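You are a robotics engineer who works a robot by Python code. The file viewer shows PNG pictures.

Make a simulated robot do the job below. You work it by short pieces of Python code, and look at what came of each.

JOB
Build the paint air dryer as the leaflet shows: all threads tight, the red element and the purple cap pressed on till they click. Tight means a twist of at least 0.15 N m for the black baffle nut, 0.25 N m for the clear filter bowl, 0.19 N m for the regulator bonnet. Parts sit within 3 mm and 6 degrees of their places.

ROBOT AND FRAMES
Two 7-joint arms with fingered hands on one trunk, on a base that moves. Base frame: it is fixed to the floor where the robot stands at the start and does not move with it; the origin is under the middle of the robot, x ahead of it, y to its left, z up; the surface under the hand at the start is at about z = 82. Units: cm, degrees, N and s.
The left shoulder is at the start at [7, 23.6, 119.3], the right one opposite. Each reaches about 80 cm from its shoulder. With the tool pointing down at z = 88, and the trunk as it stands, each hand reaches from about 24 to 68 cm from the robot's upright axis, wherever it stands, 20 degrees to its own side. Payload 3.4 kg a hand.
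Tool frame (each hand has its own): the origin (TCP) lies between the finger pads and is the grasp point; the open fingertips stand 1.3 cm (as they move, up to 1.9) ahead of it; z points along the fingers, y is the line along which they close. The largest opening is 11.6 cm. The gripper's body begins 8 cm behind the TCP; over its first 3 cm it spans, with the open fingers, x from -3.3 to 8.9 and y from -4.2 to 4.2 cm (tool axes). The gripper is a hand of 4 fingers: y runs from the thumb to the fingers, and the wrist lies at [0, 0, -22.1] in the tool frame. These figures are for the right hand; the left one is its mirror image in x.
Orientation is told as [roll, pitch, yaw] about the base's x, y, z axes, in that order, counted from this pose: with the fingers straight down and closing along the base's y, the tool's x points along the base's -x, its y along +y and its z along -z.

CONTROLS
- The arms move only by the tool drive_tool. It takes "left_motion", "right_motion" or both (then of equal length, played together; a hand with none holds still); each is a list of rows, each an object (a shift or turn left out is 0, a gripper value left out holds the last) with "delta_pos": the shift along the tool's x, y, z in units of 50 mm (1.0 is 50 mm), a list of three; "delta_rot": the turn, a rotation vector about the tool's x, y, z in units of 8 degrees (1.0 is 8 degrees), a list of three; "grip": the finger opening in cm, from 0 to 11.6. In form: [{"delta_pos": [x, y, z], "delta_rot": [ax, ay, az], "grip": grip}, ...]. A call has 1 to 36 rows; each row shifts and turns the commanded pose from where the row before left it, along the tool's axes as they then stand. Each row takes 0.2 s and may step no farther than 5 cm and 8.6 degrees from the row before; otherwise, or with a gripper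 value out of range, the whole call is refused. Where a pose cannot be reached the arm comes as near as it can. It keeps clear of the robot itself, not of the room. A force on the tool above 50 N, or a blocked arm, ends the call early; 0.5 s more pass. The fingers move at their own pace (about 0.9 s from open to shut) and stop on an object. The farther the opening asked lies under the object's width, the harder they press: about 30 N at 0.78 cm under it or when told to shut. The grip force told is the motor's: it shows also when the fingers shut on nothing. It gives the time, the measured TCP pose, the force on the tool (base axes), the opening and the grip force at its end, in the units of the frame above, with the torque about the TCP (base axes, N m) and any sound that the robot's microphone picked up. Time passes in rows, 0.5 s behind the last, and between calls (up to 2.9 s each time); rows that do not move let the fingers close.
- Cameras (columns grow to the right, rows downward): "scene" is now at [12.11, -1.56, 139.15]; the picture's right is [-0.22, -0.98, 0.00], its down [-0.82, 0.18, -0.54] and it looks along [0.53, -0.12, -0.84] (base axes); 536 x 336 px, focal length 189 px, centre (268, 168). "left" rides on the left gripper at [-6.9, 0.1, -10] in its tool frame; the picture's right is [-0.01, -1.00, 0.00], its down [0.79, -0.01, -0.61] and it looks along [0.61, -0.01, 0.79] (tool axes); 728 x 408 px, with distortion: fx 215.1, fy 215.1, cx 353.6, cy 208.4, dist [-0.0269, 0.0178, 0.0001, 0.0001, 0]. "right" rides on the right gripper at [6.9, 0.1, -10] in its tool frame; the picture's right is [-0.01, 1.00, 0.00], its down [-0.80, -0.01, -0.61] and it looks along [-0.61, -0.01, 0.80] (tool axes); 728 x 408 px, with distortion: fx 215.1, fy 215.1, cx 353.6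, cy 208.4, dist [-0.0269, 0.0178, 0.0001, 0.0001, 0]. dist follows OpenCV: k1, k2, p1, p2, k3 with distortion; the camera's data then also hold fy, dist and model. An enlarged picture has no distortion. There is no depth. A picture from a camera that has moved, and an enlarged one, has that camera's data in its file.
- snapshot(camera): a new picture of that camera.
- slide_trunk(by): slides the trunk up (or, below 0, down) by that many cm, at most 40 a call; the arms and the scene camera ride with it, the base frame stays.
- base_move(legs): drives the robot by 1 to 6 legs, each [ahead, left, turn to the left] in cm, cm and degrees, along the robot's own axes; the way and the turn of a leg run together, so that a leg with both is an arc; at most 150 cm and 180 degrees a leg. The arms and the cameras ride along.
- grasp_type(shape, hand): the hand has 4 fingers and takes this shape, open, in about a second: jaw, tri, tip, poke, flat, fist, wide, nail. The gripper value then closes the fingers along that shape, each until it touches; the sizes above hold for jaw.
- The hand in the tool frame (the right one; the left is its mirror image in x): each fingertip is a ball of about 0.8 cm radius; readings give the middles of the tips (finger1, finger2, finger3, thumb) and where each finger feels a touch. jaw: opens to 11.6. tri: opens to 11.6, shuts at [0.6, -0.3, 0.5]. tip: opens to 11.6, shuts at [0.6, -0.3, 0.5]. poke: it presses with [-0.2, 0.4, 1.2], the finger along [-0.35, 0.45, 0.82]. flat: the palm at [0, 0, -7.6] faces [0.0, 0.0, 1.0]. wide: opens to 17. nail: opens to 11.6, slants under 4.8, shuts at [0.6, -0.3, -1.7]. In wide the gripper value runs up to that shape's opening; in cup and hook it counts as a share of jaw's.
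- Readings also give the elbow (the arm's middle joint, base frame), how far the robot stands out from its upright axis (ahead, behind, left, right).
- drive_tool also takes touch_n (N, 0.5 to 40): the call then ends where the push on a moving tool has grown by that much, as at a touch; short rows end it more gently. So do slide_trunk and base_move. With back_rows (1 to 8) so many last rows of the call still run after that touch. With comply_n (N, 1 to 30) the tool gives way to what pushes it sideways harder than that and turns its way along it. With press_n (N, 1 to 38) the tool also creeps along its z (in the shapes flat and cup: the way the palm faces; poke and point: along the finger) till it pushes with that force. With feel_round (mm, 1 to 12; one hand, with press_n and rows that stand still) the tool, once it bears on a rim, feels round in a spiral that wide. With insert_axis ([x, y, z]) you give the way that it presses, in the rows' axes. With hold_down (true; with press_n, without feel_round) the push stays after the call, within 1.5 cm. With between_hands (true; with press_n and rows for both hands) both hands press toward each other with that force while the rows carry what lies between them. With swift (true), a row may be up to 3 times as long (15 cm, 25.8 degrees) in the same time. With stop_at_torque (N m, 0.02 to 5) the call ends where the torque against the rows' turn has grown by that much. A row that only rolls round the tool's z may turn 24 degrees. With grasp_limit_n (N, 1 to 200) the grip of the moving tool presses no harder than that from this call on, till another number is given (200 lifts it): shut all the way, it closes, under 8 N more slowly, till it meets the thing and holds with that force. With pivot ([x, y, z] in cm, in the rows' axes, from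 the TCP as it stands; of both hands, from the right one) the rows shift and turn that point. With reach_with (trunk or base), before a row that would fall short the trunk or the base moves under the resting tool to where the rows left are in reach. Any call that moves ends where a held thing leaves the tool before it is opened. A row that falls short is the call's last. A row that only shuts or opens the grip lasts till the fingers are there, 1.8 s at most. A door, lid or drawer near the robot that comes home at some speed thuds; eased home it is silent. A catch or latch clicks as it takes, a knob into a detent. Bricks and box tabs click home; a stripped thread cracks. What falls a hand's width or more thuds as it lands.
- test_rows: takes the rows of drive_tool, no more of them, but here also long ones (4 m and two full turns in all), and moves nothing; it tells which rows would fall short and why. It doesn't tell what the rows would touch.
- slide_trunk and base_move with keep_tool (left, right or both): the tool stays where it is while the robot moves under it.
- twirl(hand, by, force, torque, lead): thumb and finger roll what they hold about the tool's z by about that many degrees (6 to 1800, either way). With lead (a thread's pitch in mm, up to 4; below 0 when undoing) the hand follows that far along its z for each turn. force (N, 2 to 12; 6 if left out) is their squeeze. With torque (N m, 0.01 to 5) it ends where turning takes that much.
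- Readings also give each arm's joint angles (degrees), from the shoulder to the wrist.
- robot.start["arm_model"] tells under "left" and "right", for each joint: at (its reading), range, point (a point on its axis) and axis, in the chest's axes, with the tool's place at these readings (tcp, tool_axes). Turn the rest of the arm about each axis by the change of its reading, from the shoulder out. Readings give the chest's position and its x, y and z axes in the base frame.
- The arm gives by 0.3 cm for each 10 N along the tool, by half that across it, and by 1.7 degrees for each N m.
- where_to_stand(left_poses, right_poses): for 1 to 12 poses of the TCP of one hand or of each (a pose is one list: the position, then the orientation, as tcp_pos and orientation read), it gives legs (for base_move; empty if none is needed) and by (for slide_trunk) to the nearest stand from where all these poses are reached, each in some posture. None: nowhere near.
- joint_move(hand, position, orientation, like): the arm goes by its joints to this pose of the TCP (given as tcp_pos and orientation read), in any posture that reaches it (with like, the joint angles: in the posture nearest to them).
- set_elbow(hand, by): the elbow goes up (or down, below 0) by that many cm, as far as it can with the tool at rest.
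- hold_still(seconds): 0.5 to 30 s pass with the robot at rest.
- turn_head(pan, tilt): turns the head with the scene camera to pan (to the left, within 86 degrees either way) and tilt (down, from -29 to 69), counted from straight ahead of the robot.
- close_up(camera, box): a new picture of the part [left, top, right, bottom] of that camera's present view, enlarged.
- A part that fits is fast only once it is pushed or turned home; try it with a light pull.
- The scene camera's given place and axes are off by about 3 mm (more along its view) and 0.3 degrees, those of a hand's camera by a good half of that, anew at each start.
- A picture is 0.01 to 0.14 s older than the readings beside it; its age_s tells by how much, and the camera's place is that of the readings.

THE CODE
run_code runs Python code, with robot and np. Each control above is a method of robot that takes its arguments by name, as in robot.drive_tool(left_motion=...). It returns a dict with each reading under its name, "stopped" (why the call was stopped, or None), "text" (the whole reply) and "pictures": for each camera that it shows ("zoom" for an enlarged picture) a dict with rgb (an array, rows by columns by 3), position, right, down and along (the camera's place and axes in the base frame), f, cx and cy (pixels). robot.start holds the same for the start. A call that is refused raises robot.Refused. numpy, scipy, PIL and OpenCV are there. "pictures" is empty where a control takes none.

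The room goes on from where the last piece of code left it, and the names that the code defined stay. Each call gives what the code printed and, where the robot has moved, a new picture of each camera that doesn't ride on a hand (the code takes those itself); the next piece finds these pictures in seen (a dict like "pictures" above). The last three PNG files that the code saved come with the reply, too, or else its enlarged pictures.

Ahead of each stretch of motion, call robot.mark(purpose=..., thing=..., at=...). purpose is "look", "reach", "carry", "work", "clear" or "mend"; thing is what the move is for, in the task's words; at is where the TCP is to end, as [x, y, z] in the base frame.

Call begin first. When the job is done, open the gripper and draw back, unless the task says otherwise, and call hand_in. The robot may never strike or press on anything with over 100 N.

Request:
begin()

```text
The code runs in /workdir/runs/start0.
clock: 0.0
left_tcp_pos: [46.75, 8.03, 116.12]
left_orientation: [-0.1, -0.1, 0.0]
left_force: [-0.3, 0.4, -0.6]
left_wrist_torque: [-0.03, 0.02, -0.01]
left_opening: 11.6
left_gripper_force: 0.1
left_shape: jaw
left_fingertips: [[-1.9, 6.57, 0.56], [1.89, 6.66, 0.46], [1.89, -6.59, 0.46], [-1.92, -6.66, 0.52]]
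left_joint angles: [113.5, 25.2, -86.9, 84.8, -69.7, 104.4, -27.3]
left_elbow: [30.96, 32.76, 129.89]
right_tcp_pos: [29.08, -19.25, 116.69]
right_orientation: [0.1, 0.0, 0.1]
right_force: [0.2, -0.2, 0.5]
right_wrist_torque: [-0.01, -0.01, 0.02]
right_opening: 11.59
right_gripper_force: 0.1
right_shape: jaw
right_fingertips: [[1.91, 6.62, 0.55], [-1.81, 6.59, 0.51], [-1.91, -6.62, 0.52], [1.85, -6.64, 0.47]]
right_joint angles: [9.7, 143.1, 27.6, 130.2, -27.1, 79.2, 133.1]
right_elbow: [5.63, -38.98, 142.2]
trunk travel left (down, up): [-70.0, 24.0]
robot x, y, heading: [-0.0, 0.31, -0.2]
stands out: [56.3, 26.3, 39.1, 46.4]
chest position: [0.24, -0.09, 119.43]
chest axes: [[1.0, 0.0, -0.0021], [0.0, 1.0, 0.0004], [0.0021, -0.0004, 1.0]]
head pan, tilt: [-12.5, 57.2]
at 0 s; pictures: scene
```

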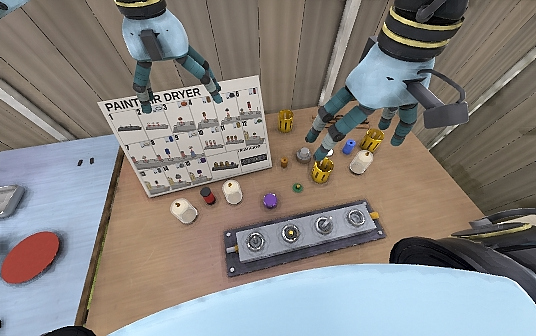

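```python
from PIL import Image
import os
print(robot.start.keys())
def save(p,name,scale=1):
    im=Image.fromarray(p['rgb'])
    if scale!=1: im=im.resize((int(im.width*scale),int(im.height*scale)),Image.LANCZOS)
    im.save(name)
r=robot.close_up(camera='scene',box=[90,70,280,200])
print(r['text']); print({k:v for k,v in r['pictures']['zoom'].items() if k!='rgb'}, r['pictures']['zoom']['rgb'].shape)
save(r['pictures']['zoom'],'a.png')
r=robot.snapshot(camera='left'); save(r['pictures']['left'],'b.png')
print({k:v for k,v in r['pictures']['left'].items() if k!='rgb'})
r=robot.snapshot(camera='right'); save(r['pictures']['right'],'c.png')
print(robot.start['arm_model'])
```

```text
dict_keys(['stopped', 'text', 'clock', 'left_tcp_pos', 'left_orientation', 'left_force', 'left_wrist_torque', 'left_opening', 'left_gripper_force', 'left_shape', 'left_fingertips', 'left_joint angles', 'left_elbow', 'right_tcp_pos', 'right_orientation', 'right_force', 'right_wrist_torque', 'right_opening', 'right_gripper_force', 'right_shape', 'right_fingertips', 'right_joint angles', 'right_elbow', 'trunk travel left (down, up)', 'robot x, y, heading', 'stands out', 'chest position', 'chest axes', 'head pan, tilt', 'pictures', 'arm_model'])
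2.58 times; it has an f, cx and cy of its own
{'position': array([ 12.11,  -1.56, 139.15]), 'right': array([-2.165e-01, -9.763e-01,  1.000e-04]), 'down': array([-0.8215,  0.1821, -0.5404]), 'along': array([ 0.5276, -0.117 , -0.8414]), 'f': 488.3, 'cx': 482.5, 'cy': 253.3, 'age_s': 0.028} (336, 536, 3)
{'position': array([ 53.45,   8.03, 126.2 ]), 'right': array([ 8.6e-03, -1.0e+00, -7.0e-04]), 'down': array([-0.7951, -0.0072,  0.6064]), 'along': array([-0.6064, -0.0046, -0.7951]), 'f': 215.1, 'cx': 353.6, 'cy': 208.4, 'fy': 215.1, 'dist': array([-0.0269,  0.0178,  0.0001,  0.0001,  0.    ]), 'model': 'radial', 'age_s': 0.036}
{'left': {'at': [113.49, 25.24, -86.94, 84.8, -69.66, 104.42, -27.26], 'range': [[-66.0, 170.0], [-23.0, 147.0], [-147.0, 147.0], [2.0, 144.0], [-164.0, 164.0], [-115.0, 115.0], [-172.0, 172.0]], 'point': [[6.75, 16.97, 0.02], [6.75, 23.66, 0.01], [13.55, 27.16, 2.98], [30.48, 32.73, 10.55], [37.04, 25.83, 13.97], [46.17, 8.06, 19.16], [46.2, 8.06, 13.66]], 'axis': [[0.0, -1.0, 0.0004], [-0.4004, 0.0004, 0.9163], [-0.8288, -0.4266, -0.362], [0.4207, -0.0486, -0.9059], [-0.4424, 0.8608, -0.2516], [0.8889, 0.4582, 0.0046], [-0.0053, 0.0003, 1.0]], 'slides': [False, False, False, False, False, False, False], 'tcp': [46.29, 8.06, -2.98], 'tool_axes': [[-1.0, -0.0001, -0.0053], [-0.0001, 1.0, -0.0003], [0.0053, -0.0003, -1.0]]}, 'right': {'at': [9.65, 143.07, 27.62, 130.2, -27.1, 79.21, 133.06], 'range': [[-66.0, 170.0], [-23.0, 147.0], [-147.0, 147.0], [2.0, 144.0], [-164.0, 164.0], [-115.0, 115.0], [-172.0, 172.0]], 'point': [[6.75, -16.87, 0.03], [6.75, -23.56, 0.03], [5.64, -28.49, 6.5], [5.41, -38.92, 22.8], [13.61, -33.04, 23.53], [28.44, -19.19, 19.72], [28.46, -19.19, 14.22]], 'axis': [[0.0, -1.0, 0.0004], [-0.9855, -0.0001, -0.1697], [-0.1357, -0.6005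, 0.788], [-0.5472, 0.7085, 0.4457], [0.7184, 0.6708, -0.1842], [-0.6828, 0.7306, -0.0023], [0.0038, 0.0004, -1.0]], 'slides': [False, False, False, False, False, False, False], 'tcp': [28.52, -19.18, -2.42], 'tool_axes': [[-1.0, 0.0, -0.0038], [0.0, 1.0, 0.0004], [0.0038, 0.0004, -1.0]]}}
at 0 s; pictures: a.png, b.png, c.png
```

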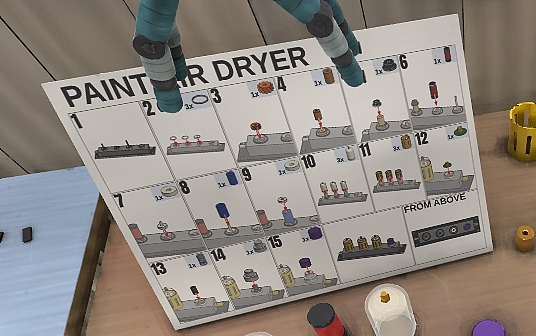

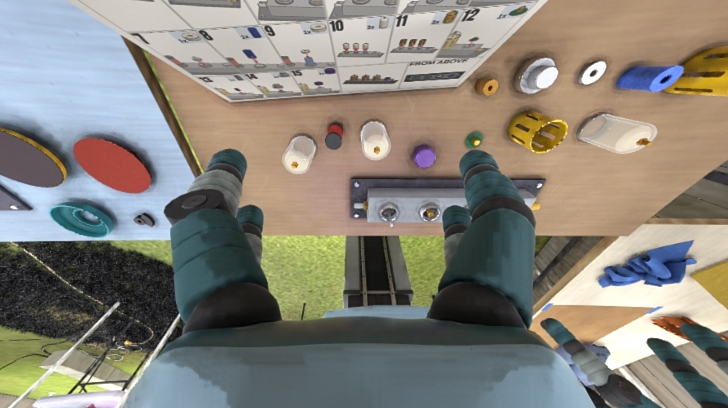

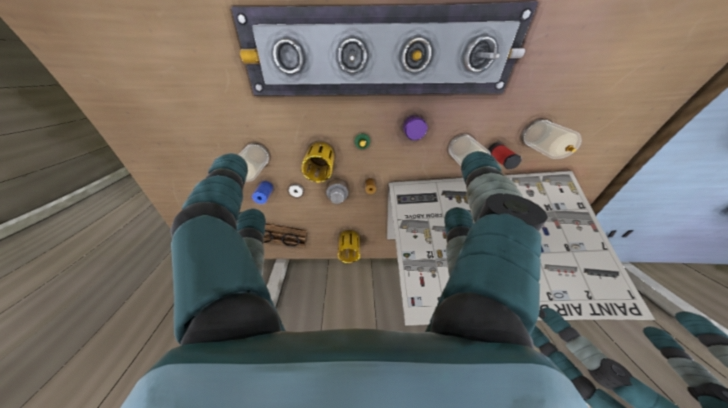

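```python
def zoom(cam,box,name=None,scale=2):
    r=robot.close_up(camera=cam,box=box); p=r['pictures']['zoom']
    if name: save(p,name,scale)
    return p
zoom('scene',[102,92,191,148],'a.png'); zoom('scene',[180,78,269,134],'b.png'); zoom('scene',[115,128,204,184],'c.png')
```

```text
at 0 s; pictures: a.png, b.png, c.png
```

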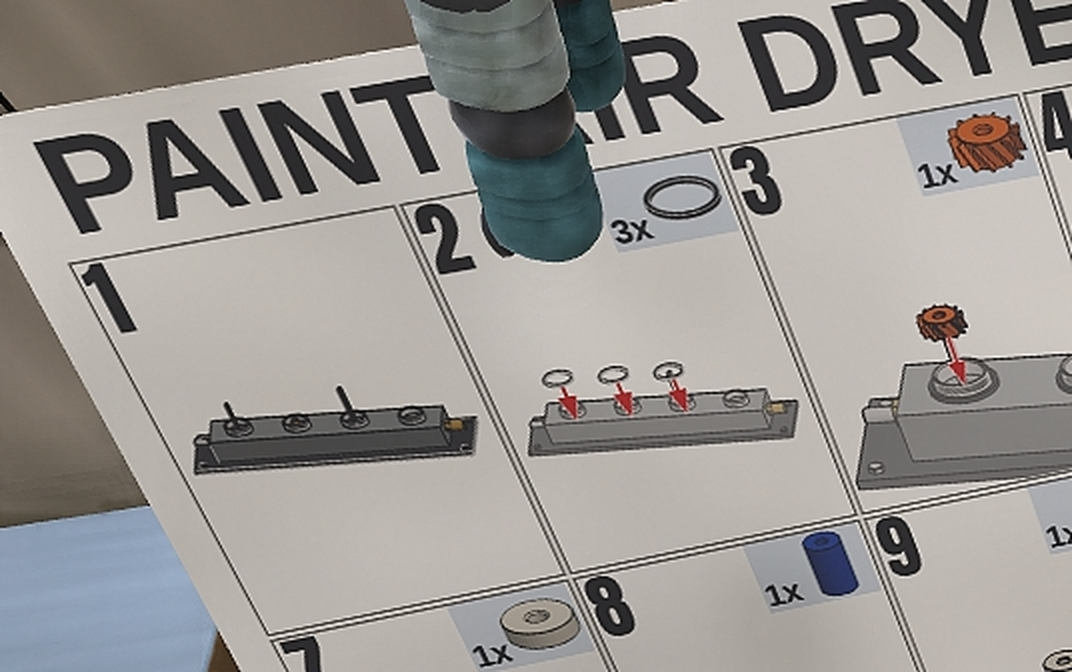

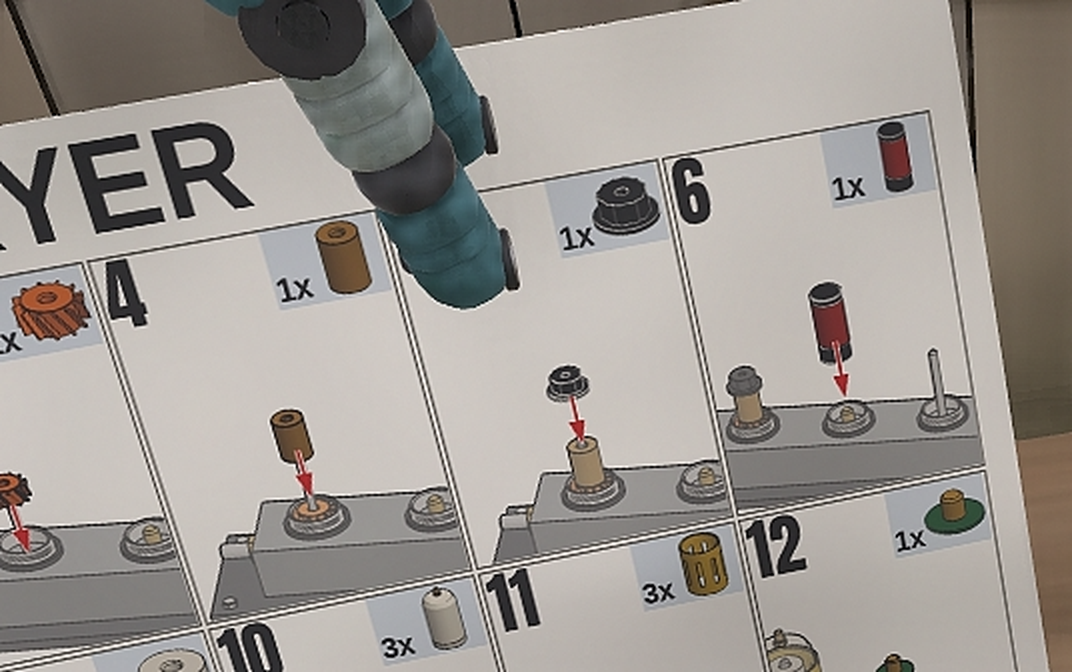

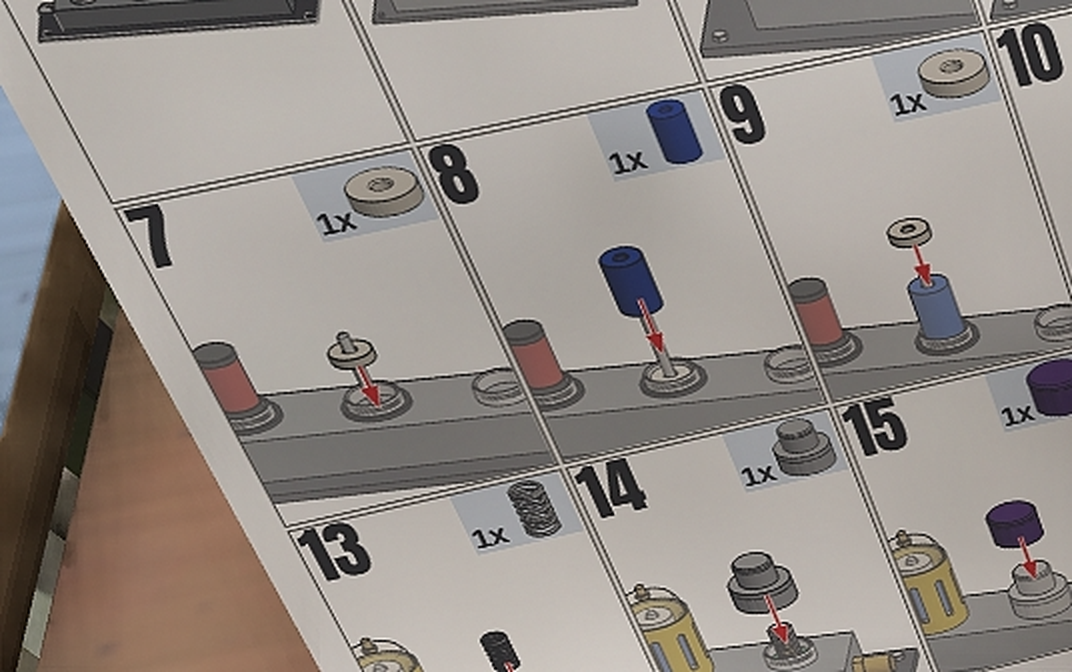

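```python
zoom('scene',[185,112,274,168],'a.png'); zoom('scene',[130,150,219,206],'b.png'); zoom('scene',[195,135,284,191],'c.png')
```

```text
at 0 s; pictures: a.png, b.png, c.png
```

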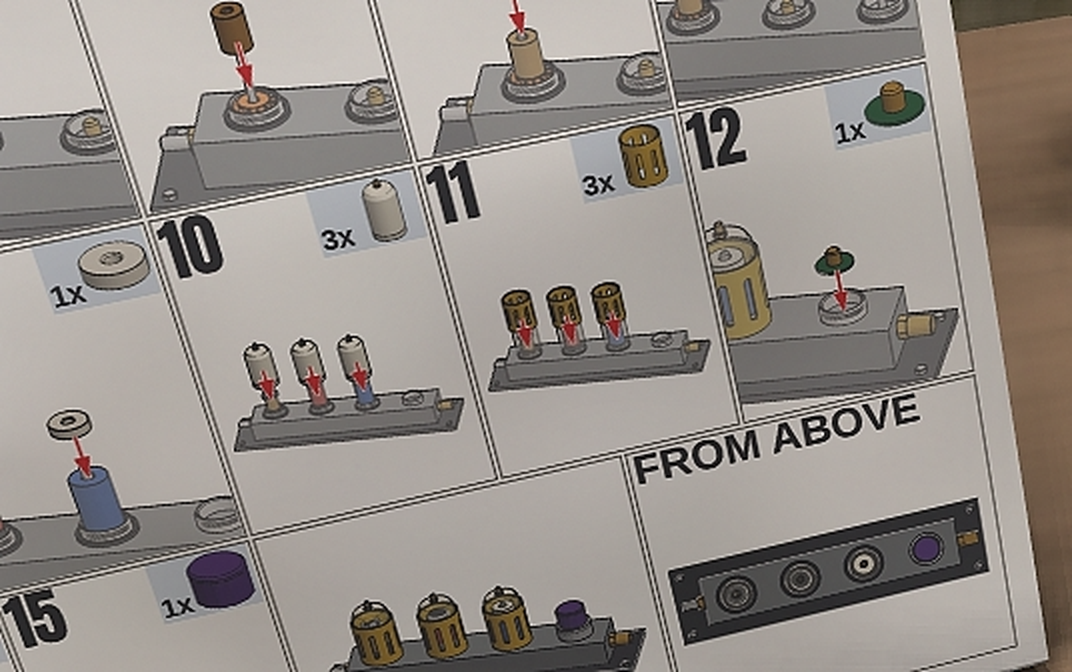

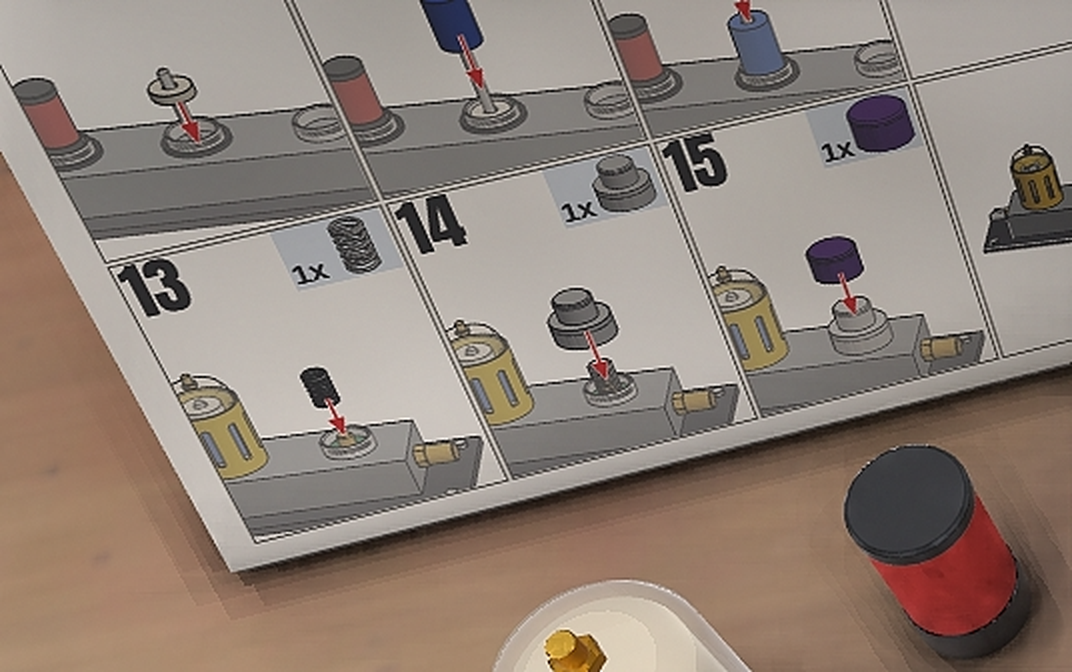

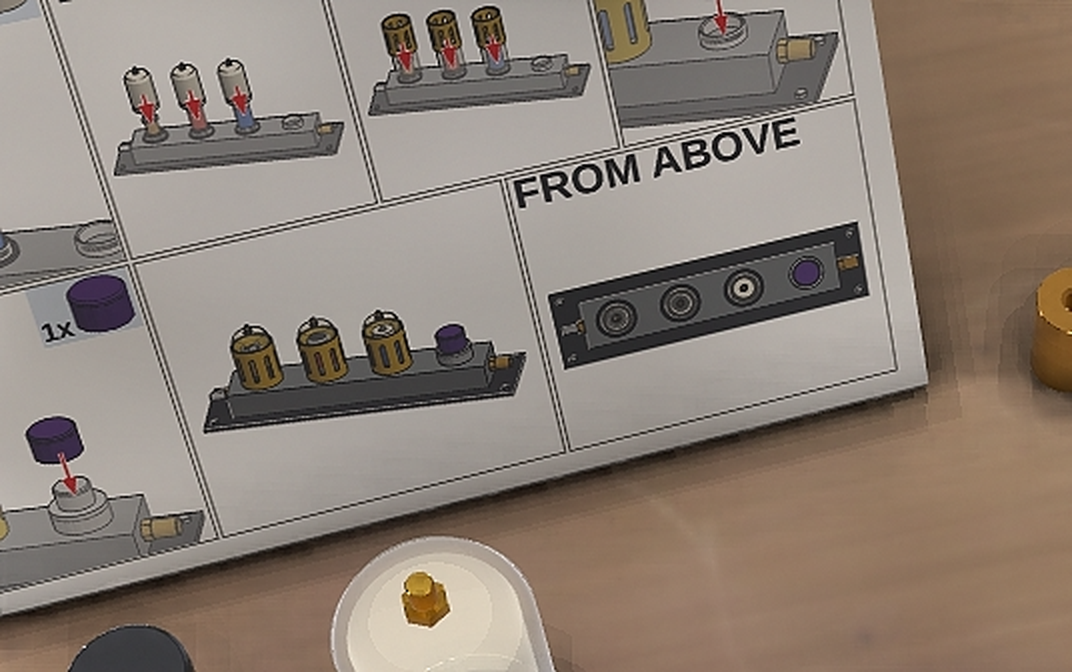

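```python
zoom('scene',[218,215,307,281],'a.png'); zoom('scene',[300,195,389,251],'b.png'); zoom('scene',[265,105,395,200],'c.png')
```

```text
at 0 s; pictures: a.png, b.png, c.png
```

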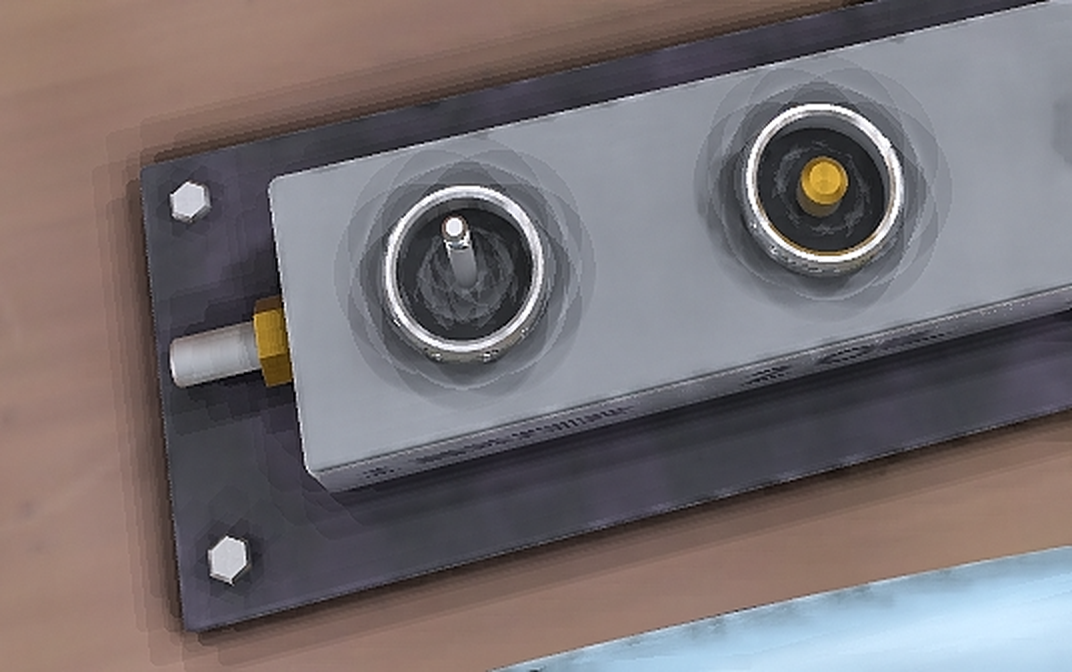

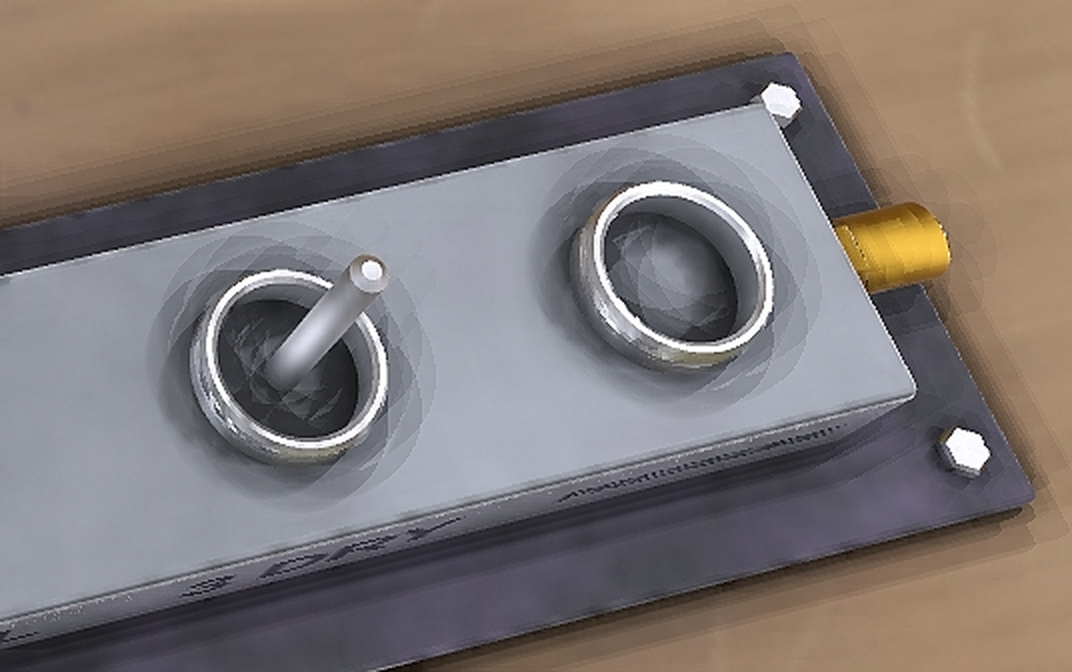

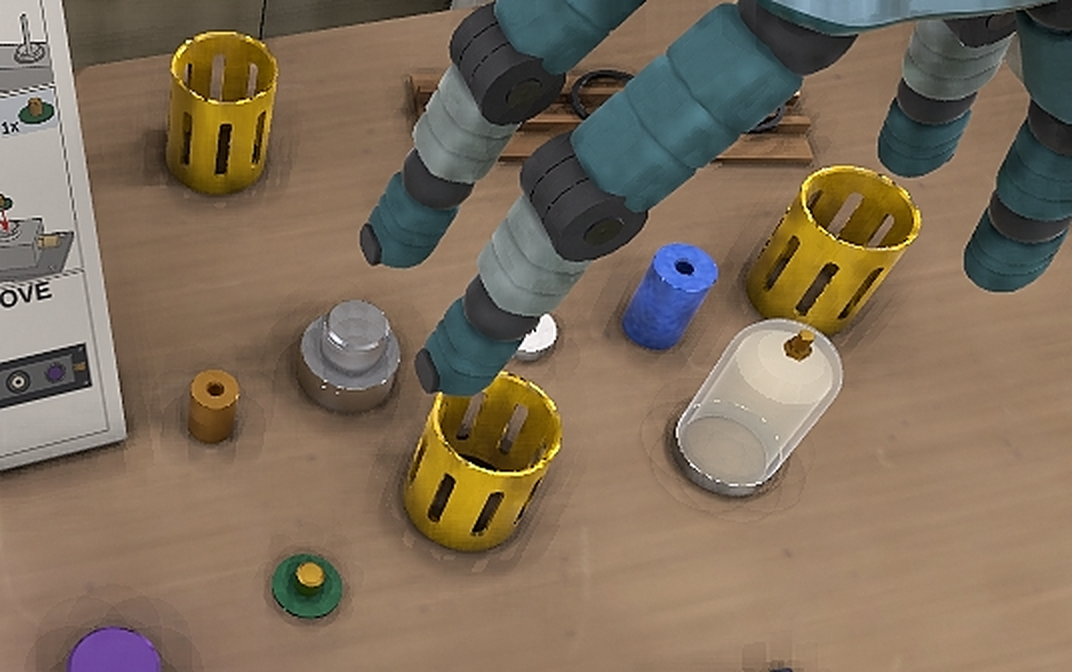

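```python
zoom('right',[230,130,390,220],'a.png',1.5); zoom('right',[230,0,400,100],'b.png',1.5); zoom('right',[380,0,550,100],'c.png',1.5)
```

```text
at 0 s; pictures: a.png, b.png, c.png
```

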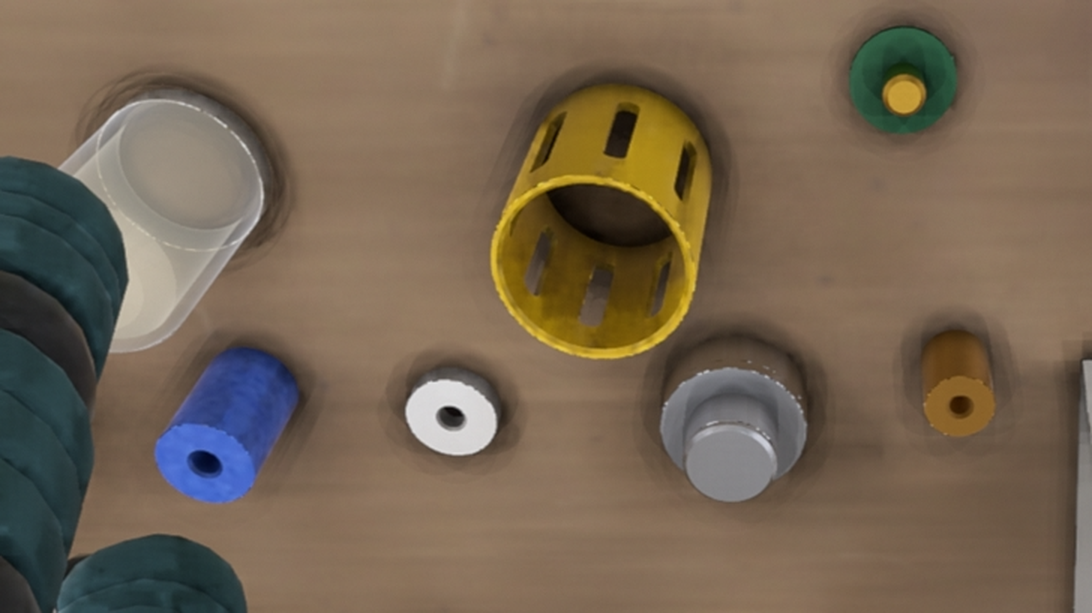

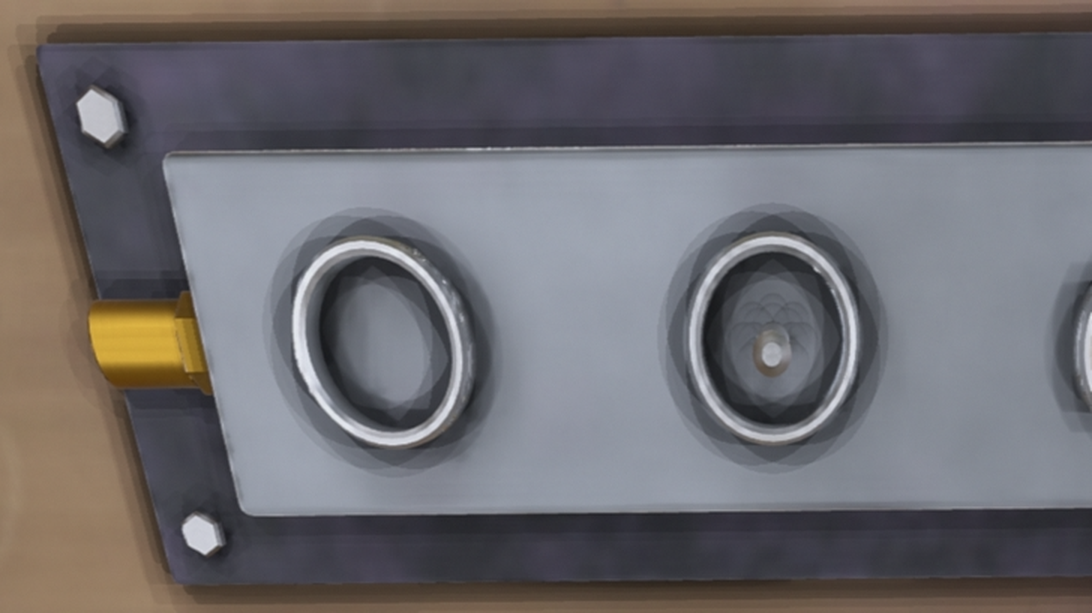

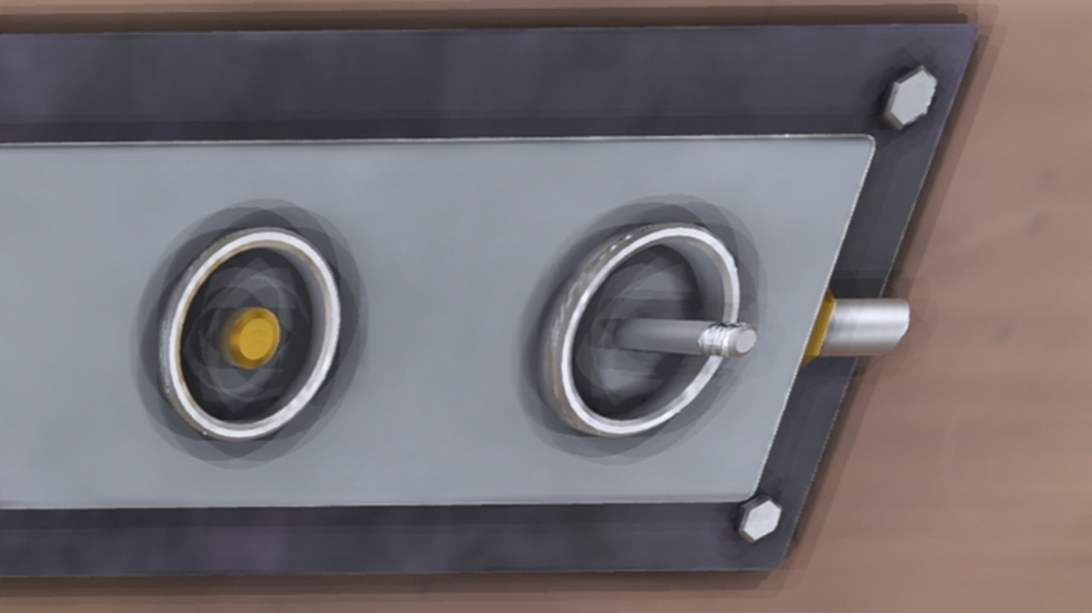

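```python
p=robot.snapshot(camera='scene')['pictures']['scene']; save(p,'a.png',2.5)
zoom('scene',[330,150,464,234],'b.png'); zoom('right',[230,190,390,280],'c.png',1.5)
```

```text
at 0 s; pictures: a.png, b.png, c.png
```

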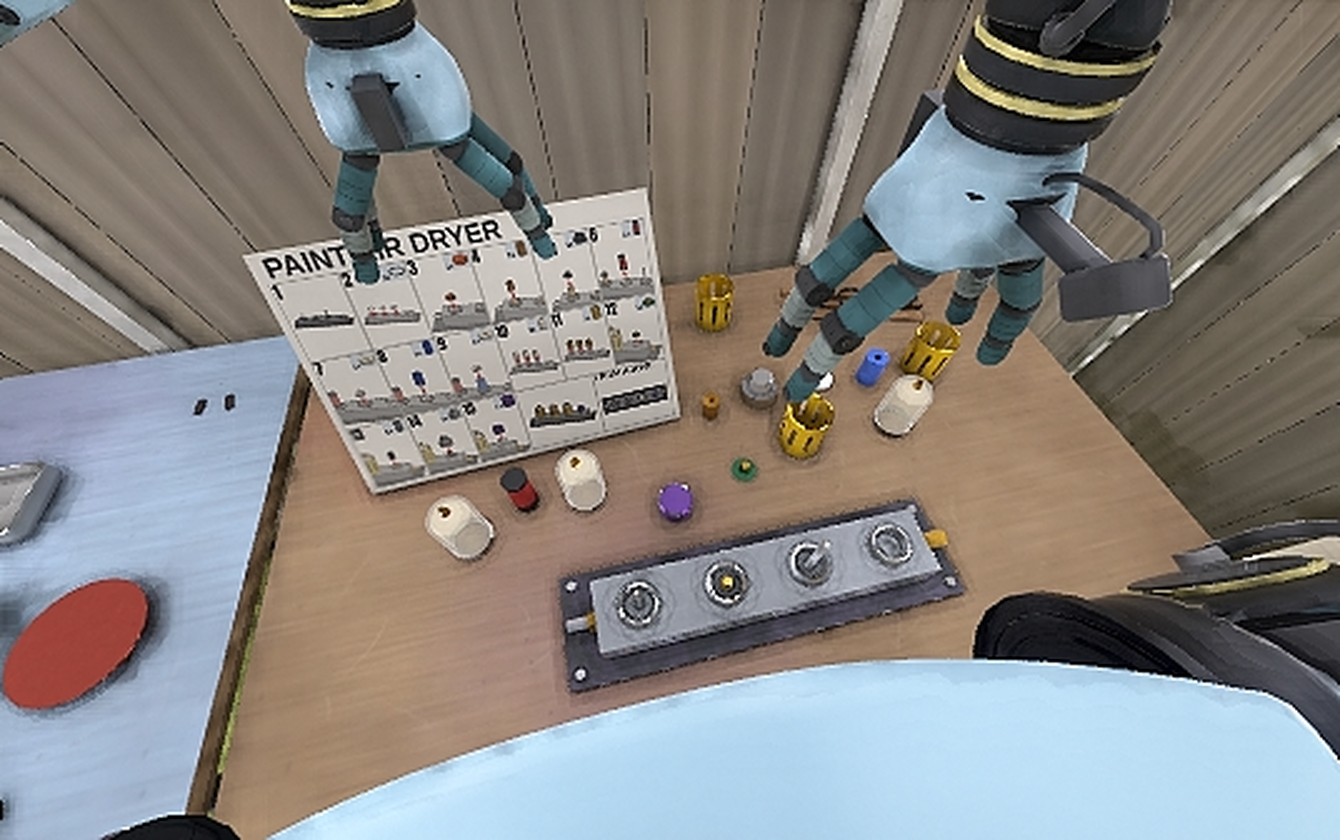

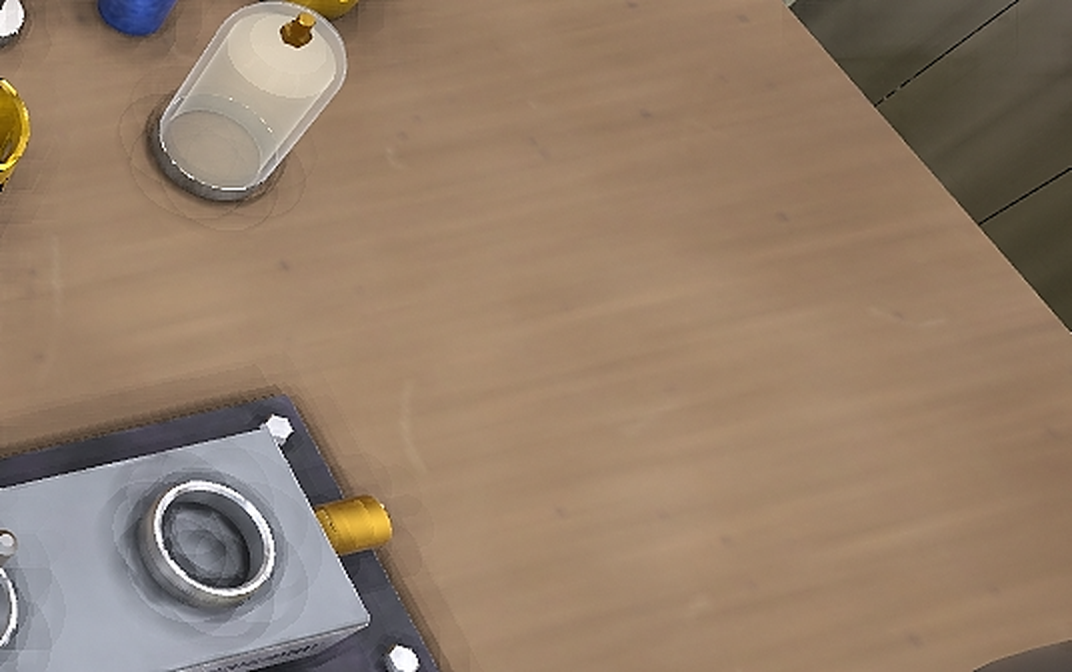

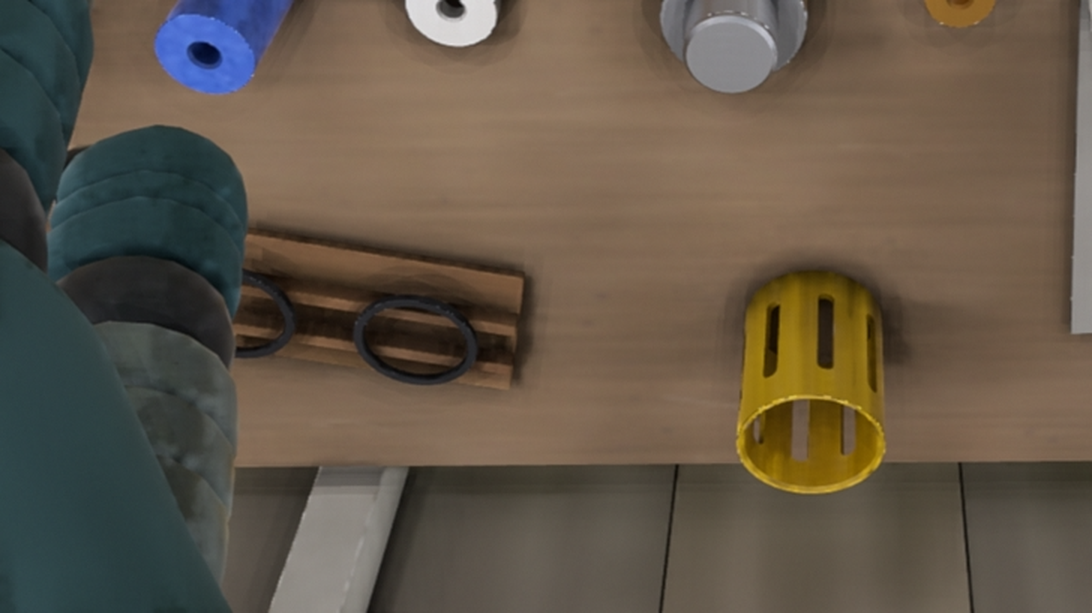

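```python
zoom('left',[460,20,728,170],'a.png',1.8); zoom('left',[250,90,480,240],'b.png',1.8); zoom('left',[0,100,250,250],'c.png',1.8)
```

```text
at 0 s; pictures: a.png, b.png, c.png
```

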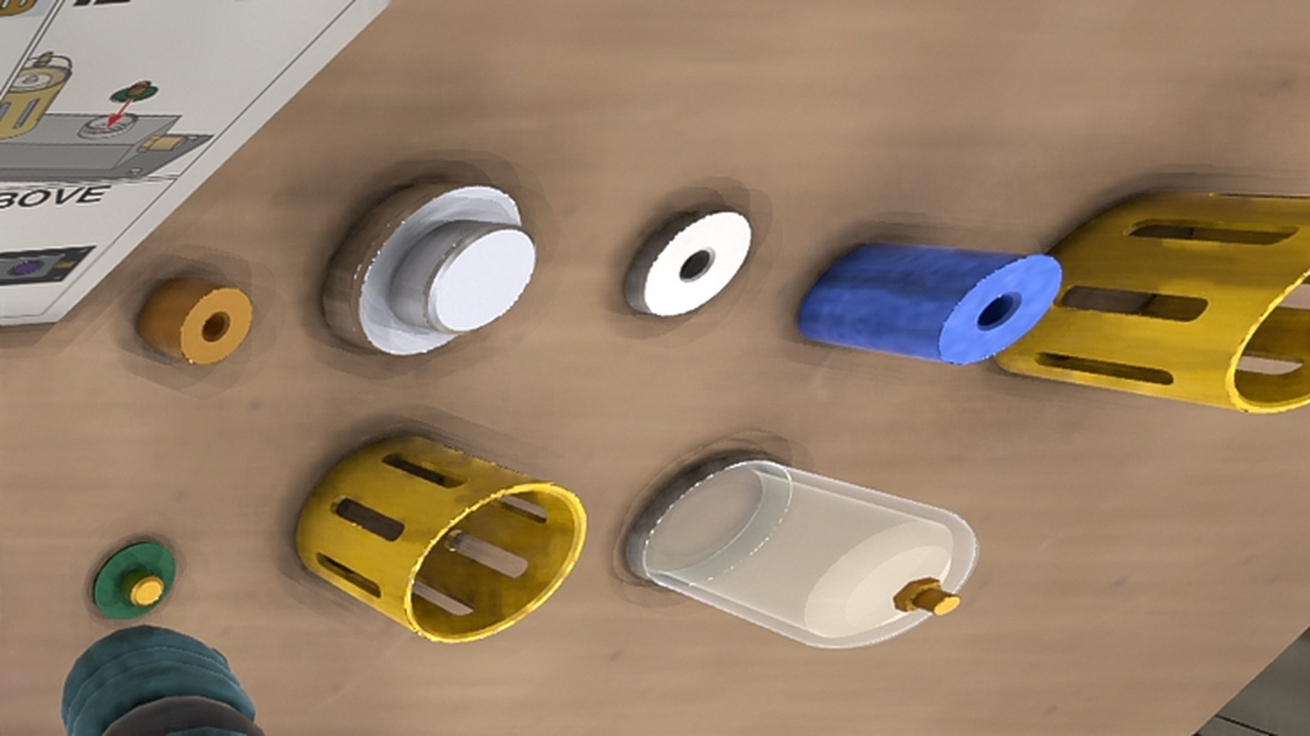

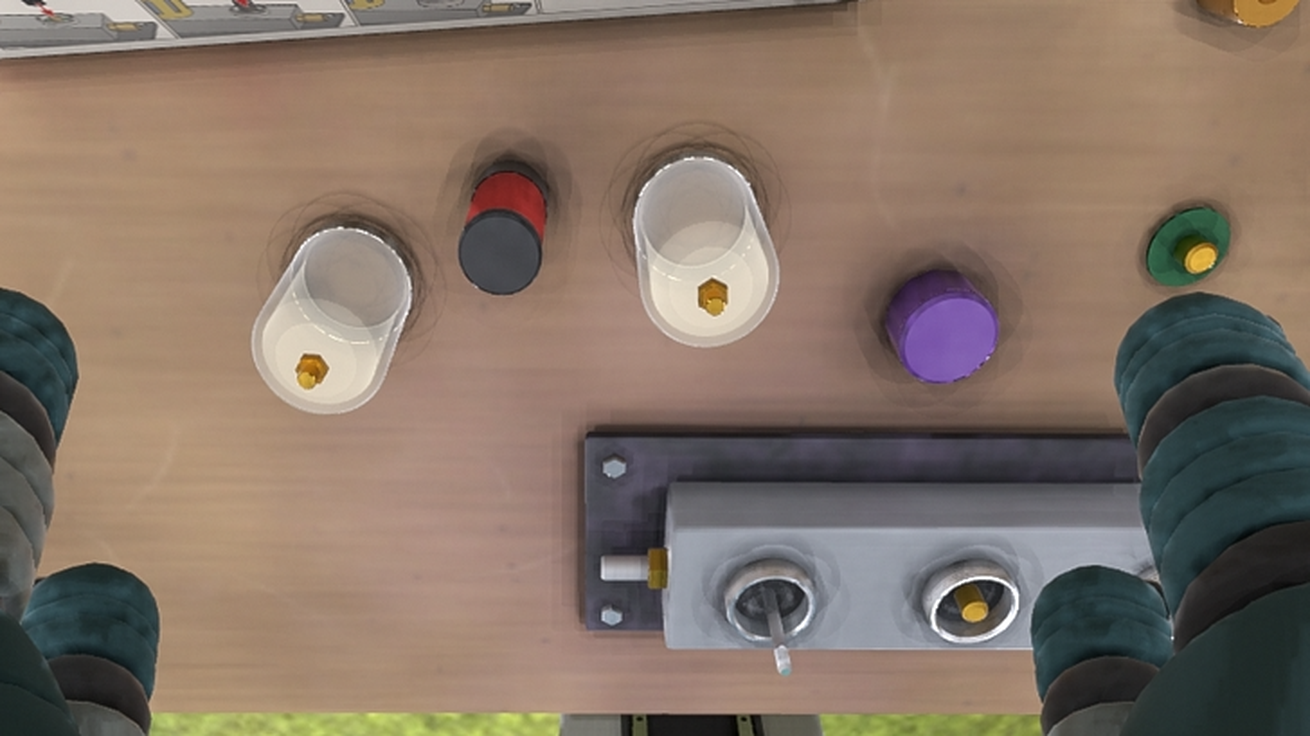

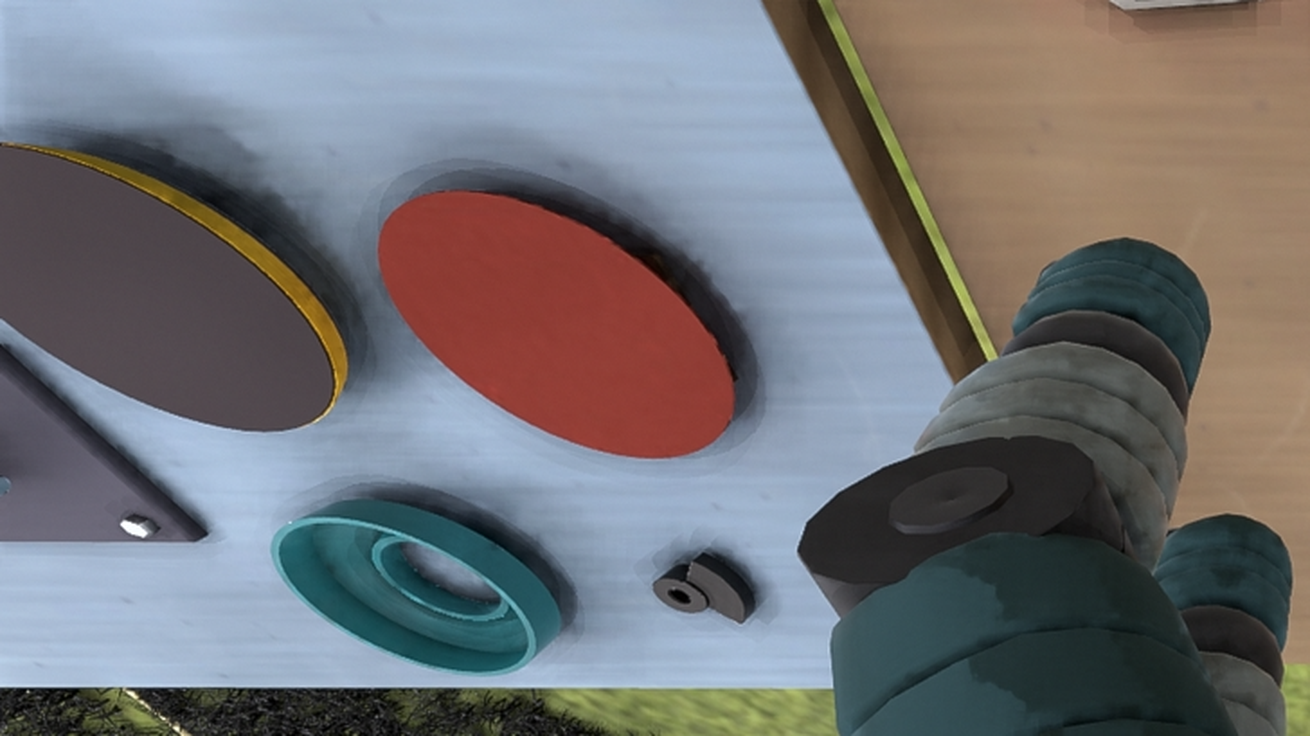

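```python
zoom('scene',[300,95,420,170],'a.png',2); zoom('right',[100,100,300,280],'b.png',1.5); zoom('right',[370,160,670,330],'c.png',1.8)
```

```text
at 0 s; pictures: a.png, b.png, c.png
```

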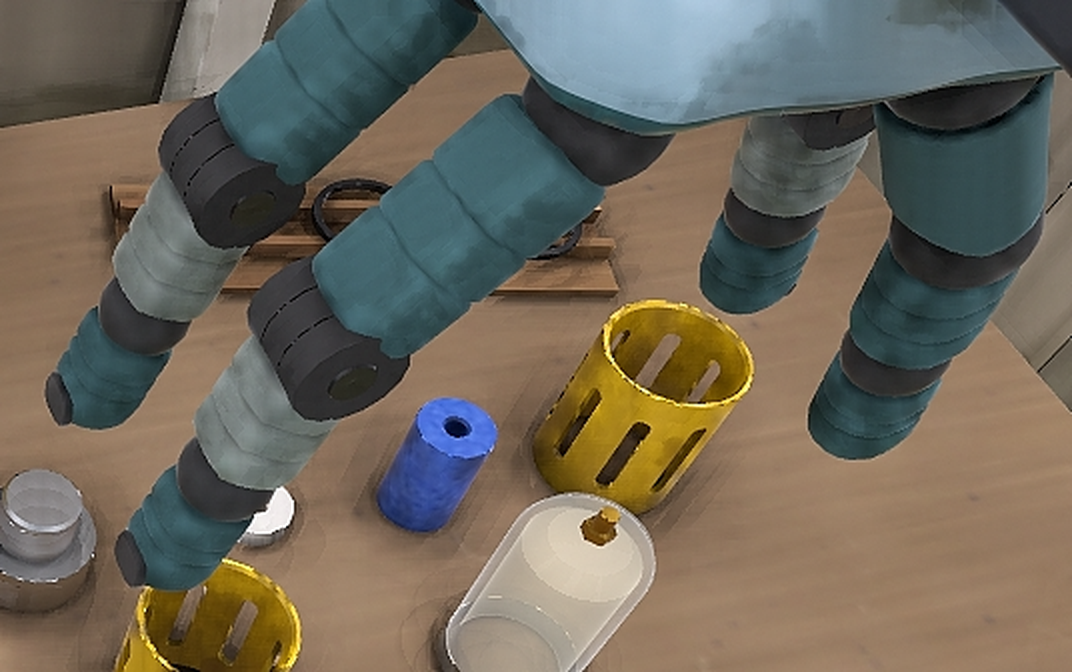

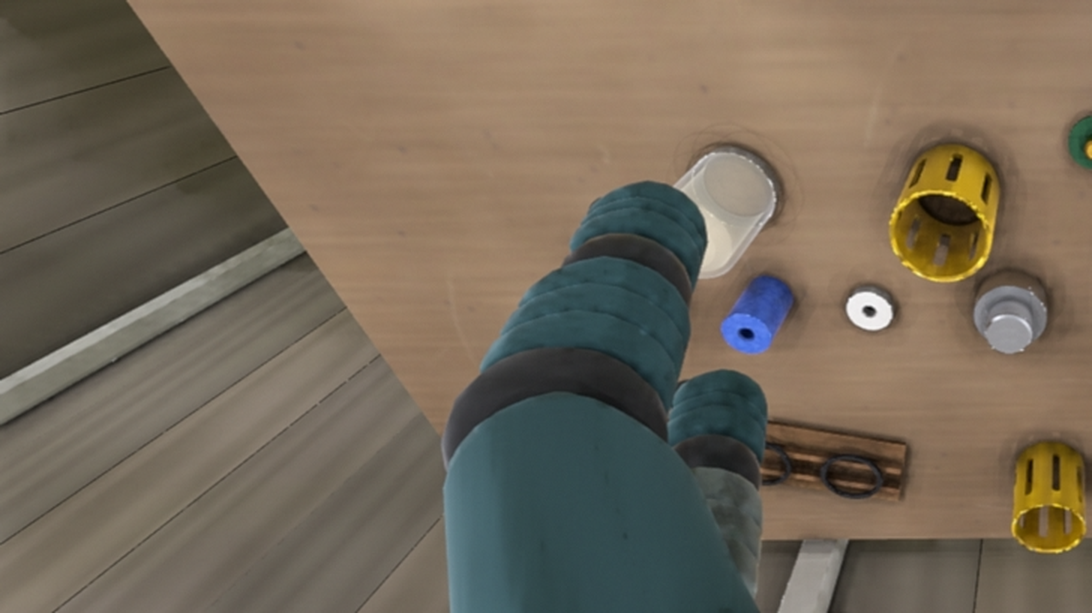

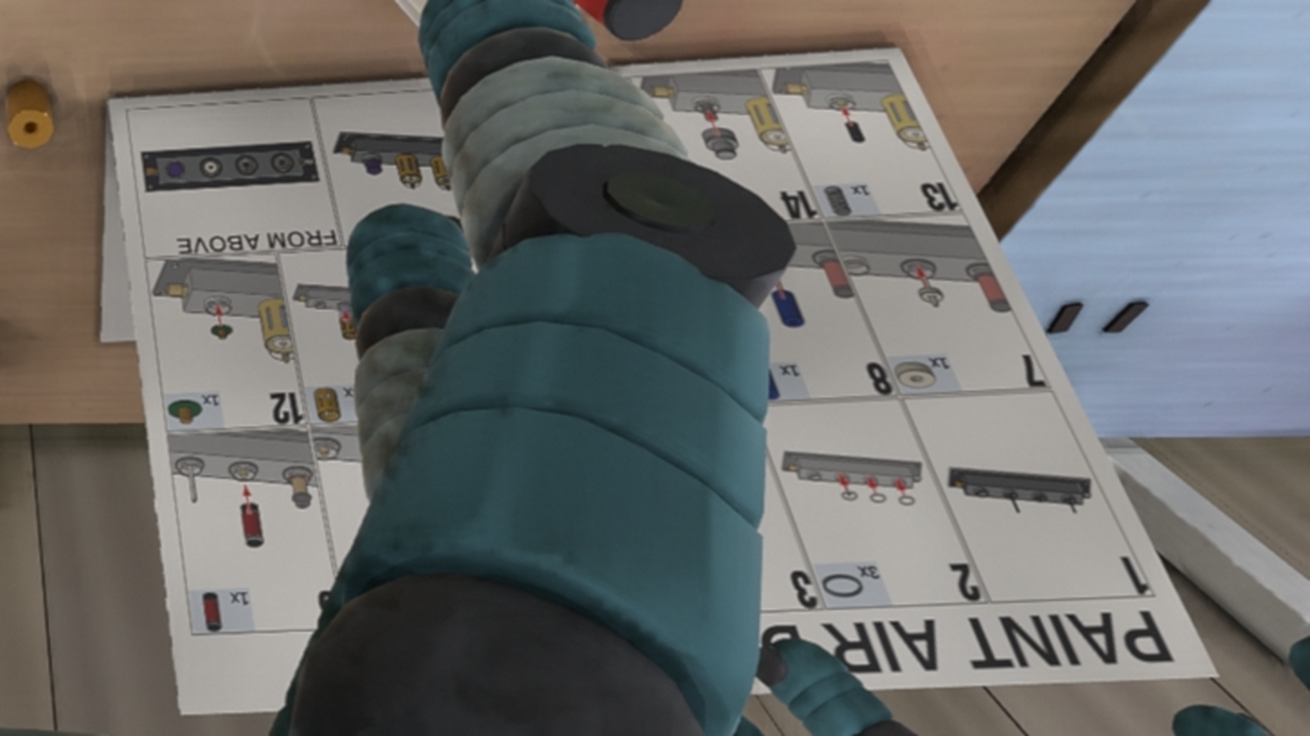

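```python
import cv2
from scipy.spatial.transform import Rotation as Rot
def proj(p,P):
    P=np.asarray(P,float); d=P-p['position']
    R=np.array([p['right'],p['down'],p['along']],float)
    c=d@R.T
    x=c[...,0]/c[...,2]; y=c[...,1]/c[...,2]
    if 'dist' in p and p['dist'] is not None:
        k1,k2,p1,p2,k3=p['dist']; r2=x*x+y*y; s=1+k1*r2+k2*r2*r2+k3*r2**3
        x,y=x*s+2*p1*x*y+p2*(r2+2*x*x), y*s+p1*(r2+2*y*y)+2*p2*x*y
    u=p['cx']+p['f']*x; v=p['cy']+p.get('fy',p['f'])*y
    u=np.where(c[...,2]>0,u,-1e4)
    return np.stack([u,v],-1)
def ray(p,u,v):
    x=(u-p['cx'])/p['f']; y=(v-p['cy'])/p.get('fy',p['f'])
    if 'dist' in p and p['dist'] is not None:
        x,y=cv2.undistortPoints(np.array([[[x,y]]],float),np.eye(3),np.array(p['dist'],float))[0,0]
    d=x*np.array(p['right'])+y*np.array(p['down'])+np.array(p['along'])
    return d/np.linalg.norm(d)
def onz(p,u,v,z):
    d=ray(p,u,v); return p['position']+d*(z-p['position'][2])/d[2]
def ortho(p,z,xr,yr,s):
    xs=np.arange(xr[1],xr[0],-1/s); ys=np.arange(yr[1],yr[0],-1/s)
    X,Y=np.meshgrid(xs,ys,indexing='ij')
    uv=proj(p,np.stack([X,Y,np.full_like(X,z)],-1)).astype(np.float32)
    return cv2.remap(p['rgb'],uv[...,0],uv[...,1],cv2.INTER_CUBIC)
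def grid(im,xr,yr,s,step=10):
    im=im.copy()
    for x in np.arange(np.ceil(xr[0]/step)*step,xr[1],step):
        r=int(round((xr[1]-x)*s)); cv2.line(im,(0,r),(8,r),(0,255,0),1); cv2.putText(im,'%g'%x,(10,r+4),0,0.4,(0,255,0),1)
    for y in np.arange(np.ceil(yr[0]/step)*step,yr[1],step):
        c=int(round((yr[1]-y)*s)); cv2.line(im,(c,0),(c,8),(0,255,0),1); cv2.putText(im,'%g'%y,(c-8,20),0,0.4,(0,255,0),1)
    return im
P0={c:robot.snapshot(camera=c)['pictures'][c] for c in ['scene','left','right']}
xr=(0,90); yr=(-75,75)
for c,n in zip(P0,'abc'):
    Image.fromarray(grid(ortho(P0[c],82,xr,yr,8),xr,yr,8)).save(n+'.png')
```

```text
at 0 s; pictures: a.png, b.png, c.png
```

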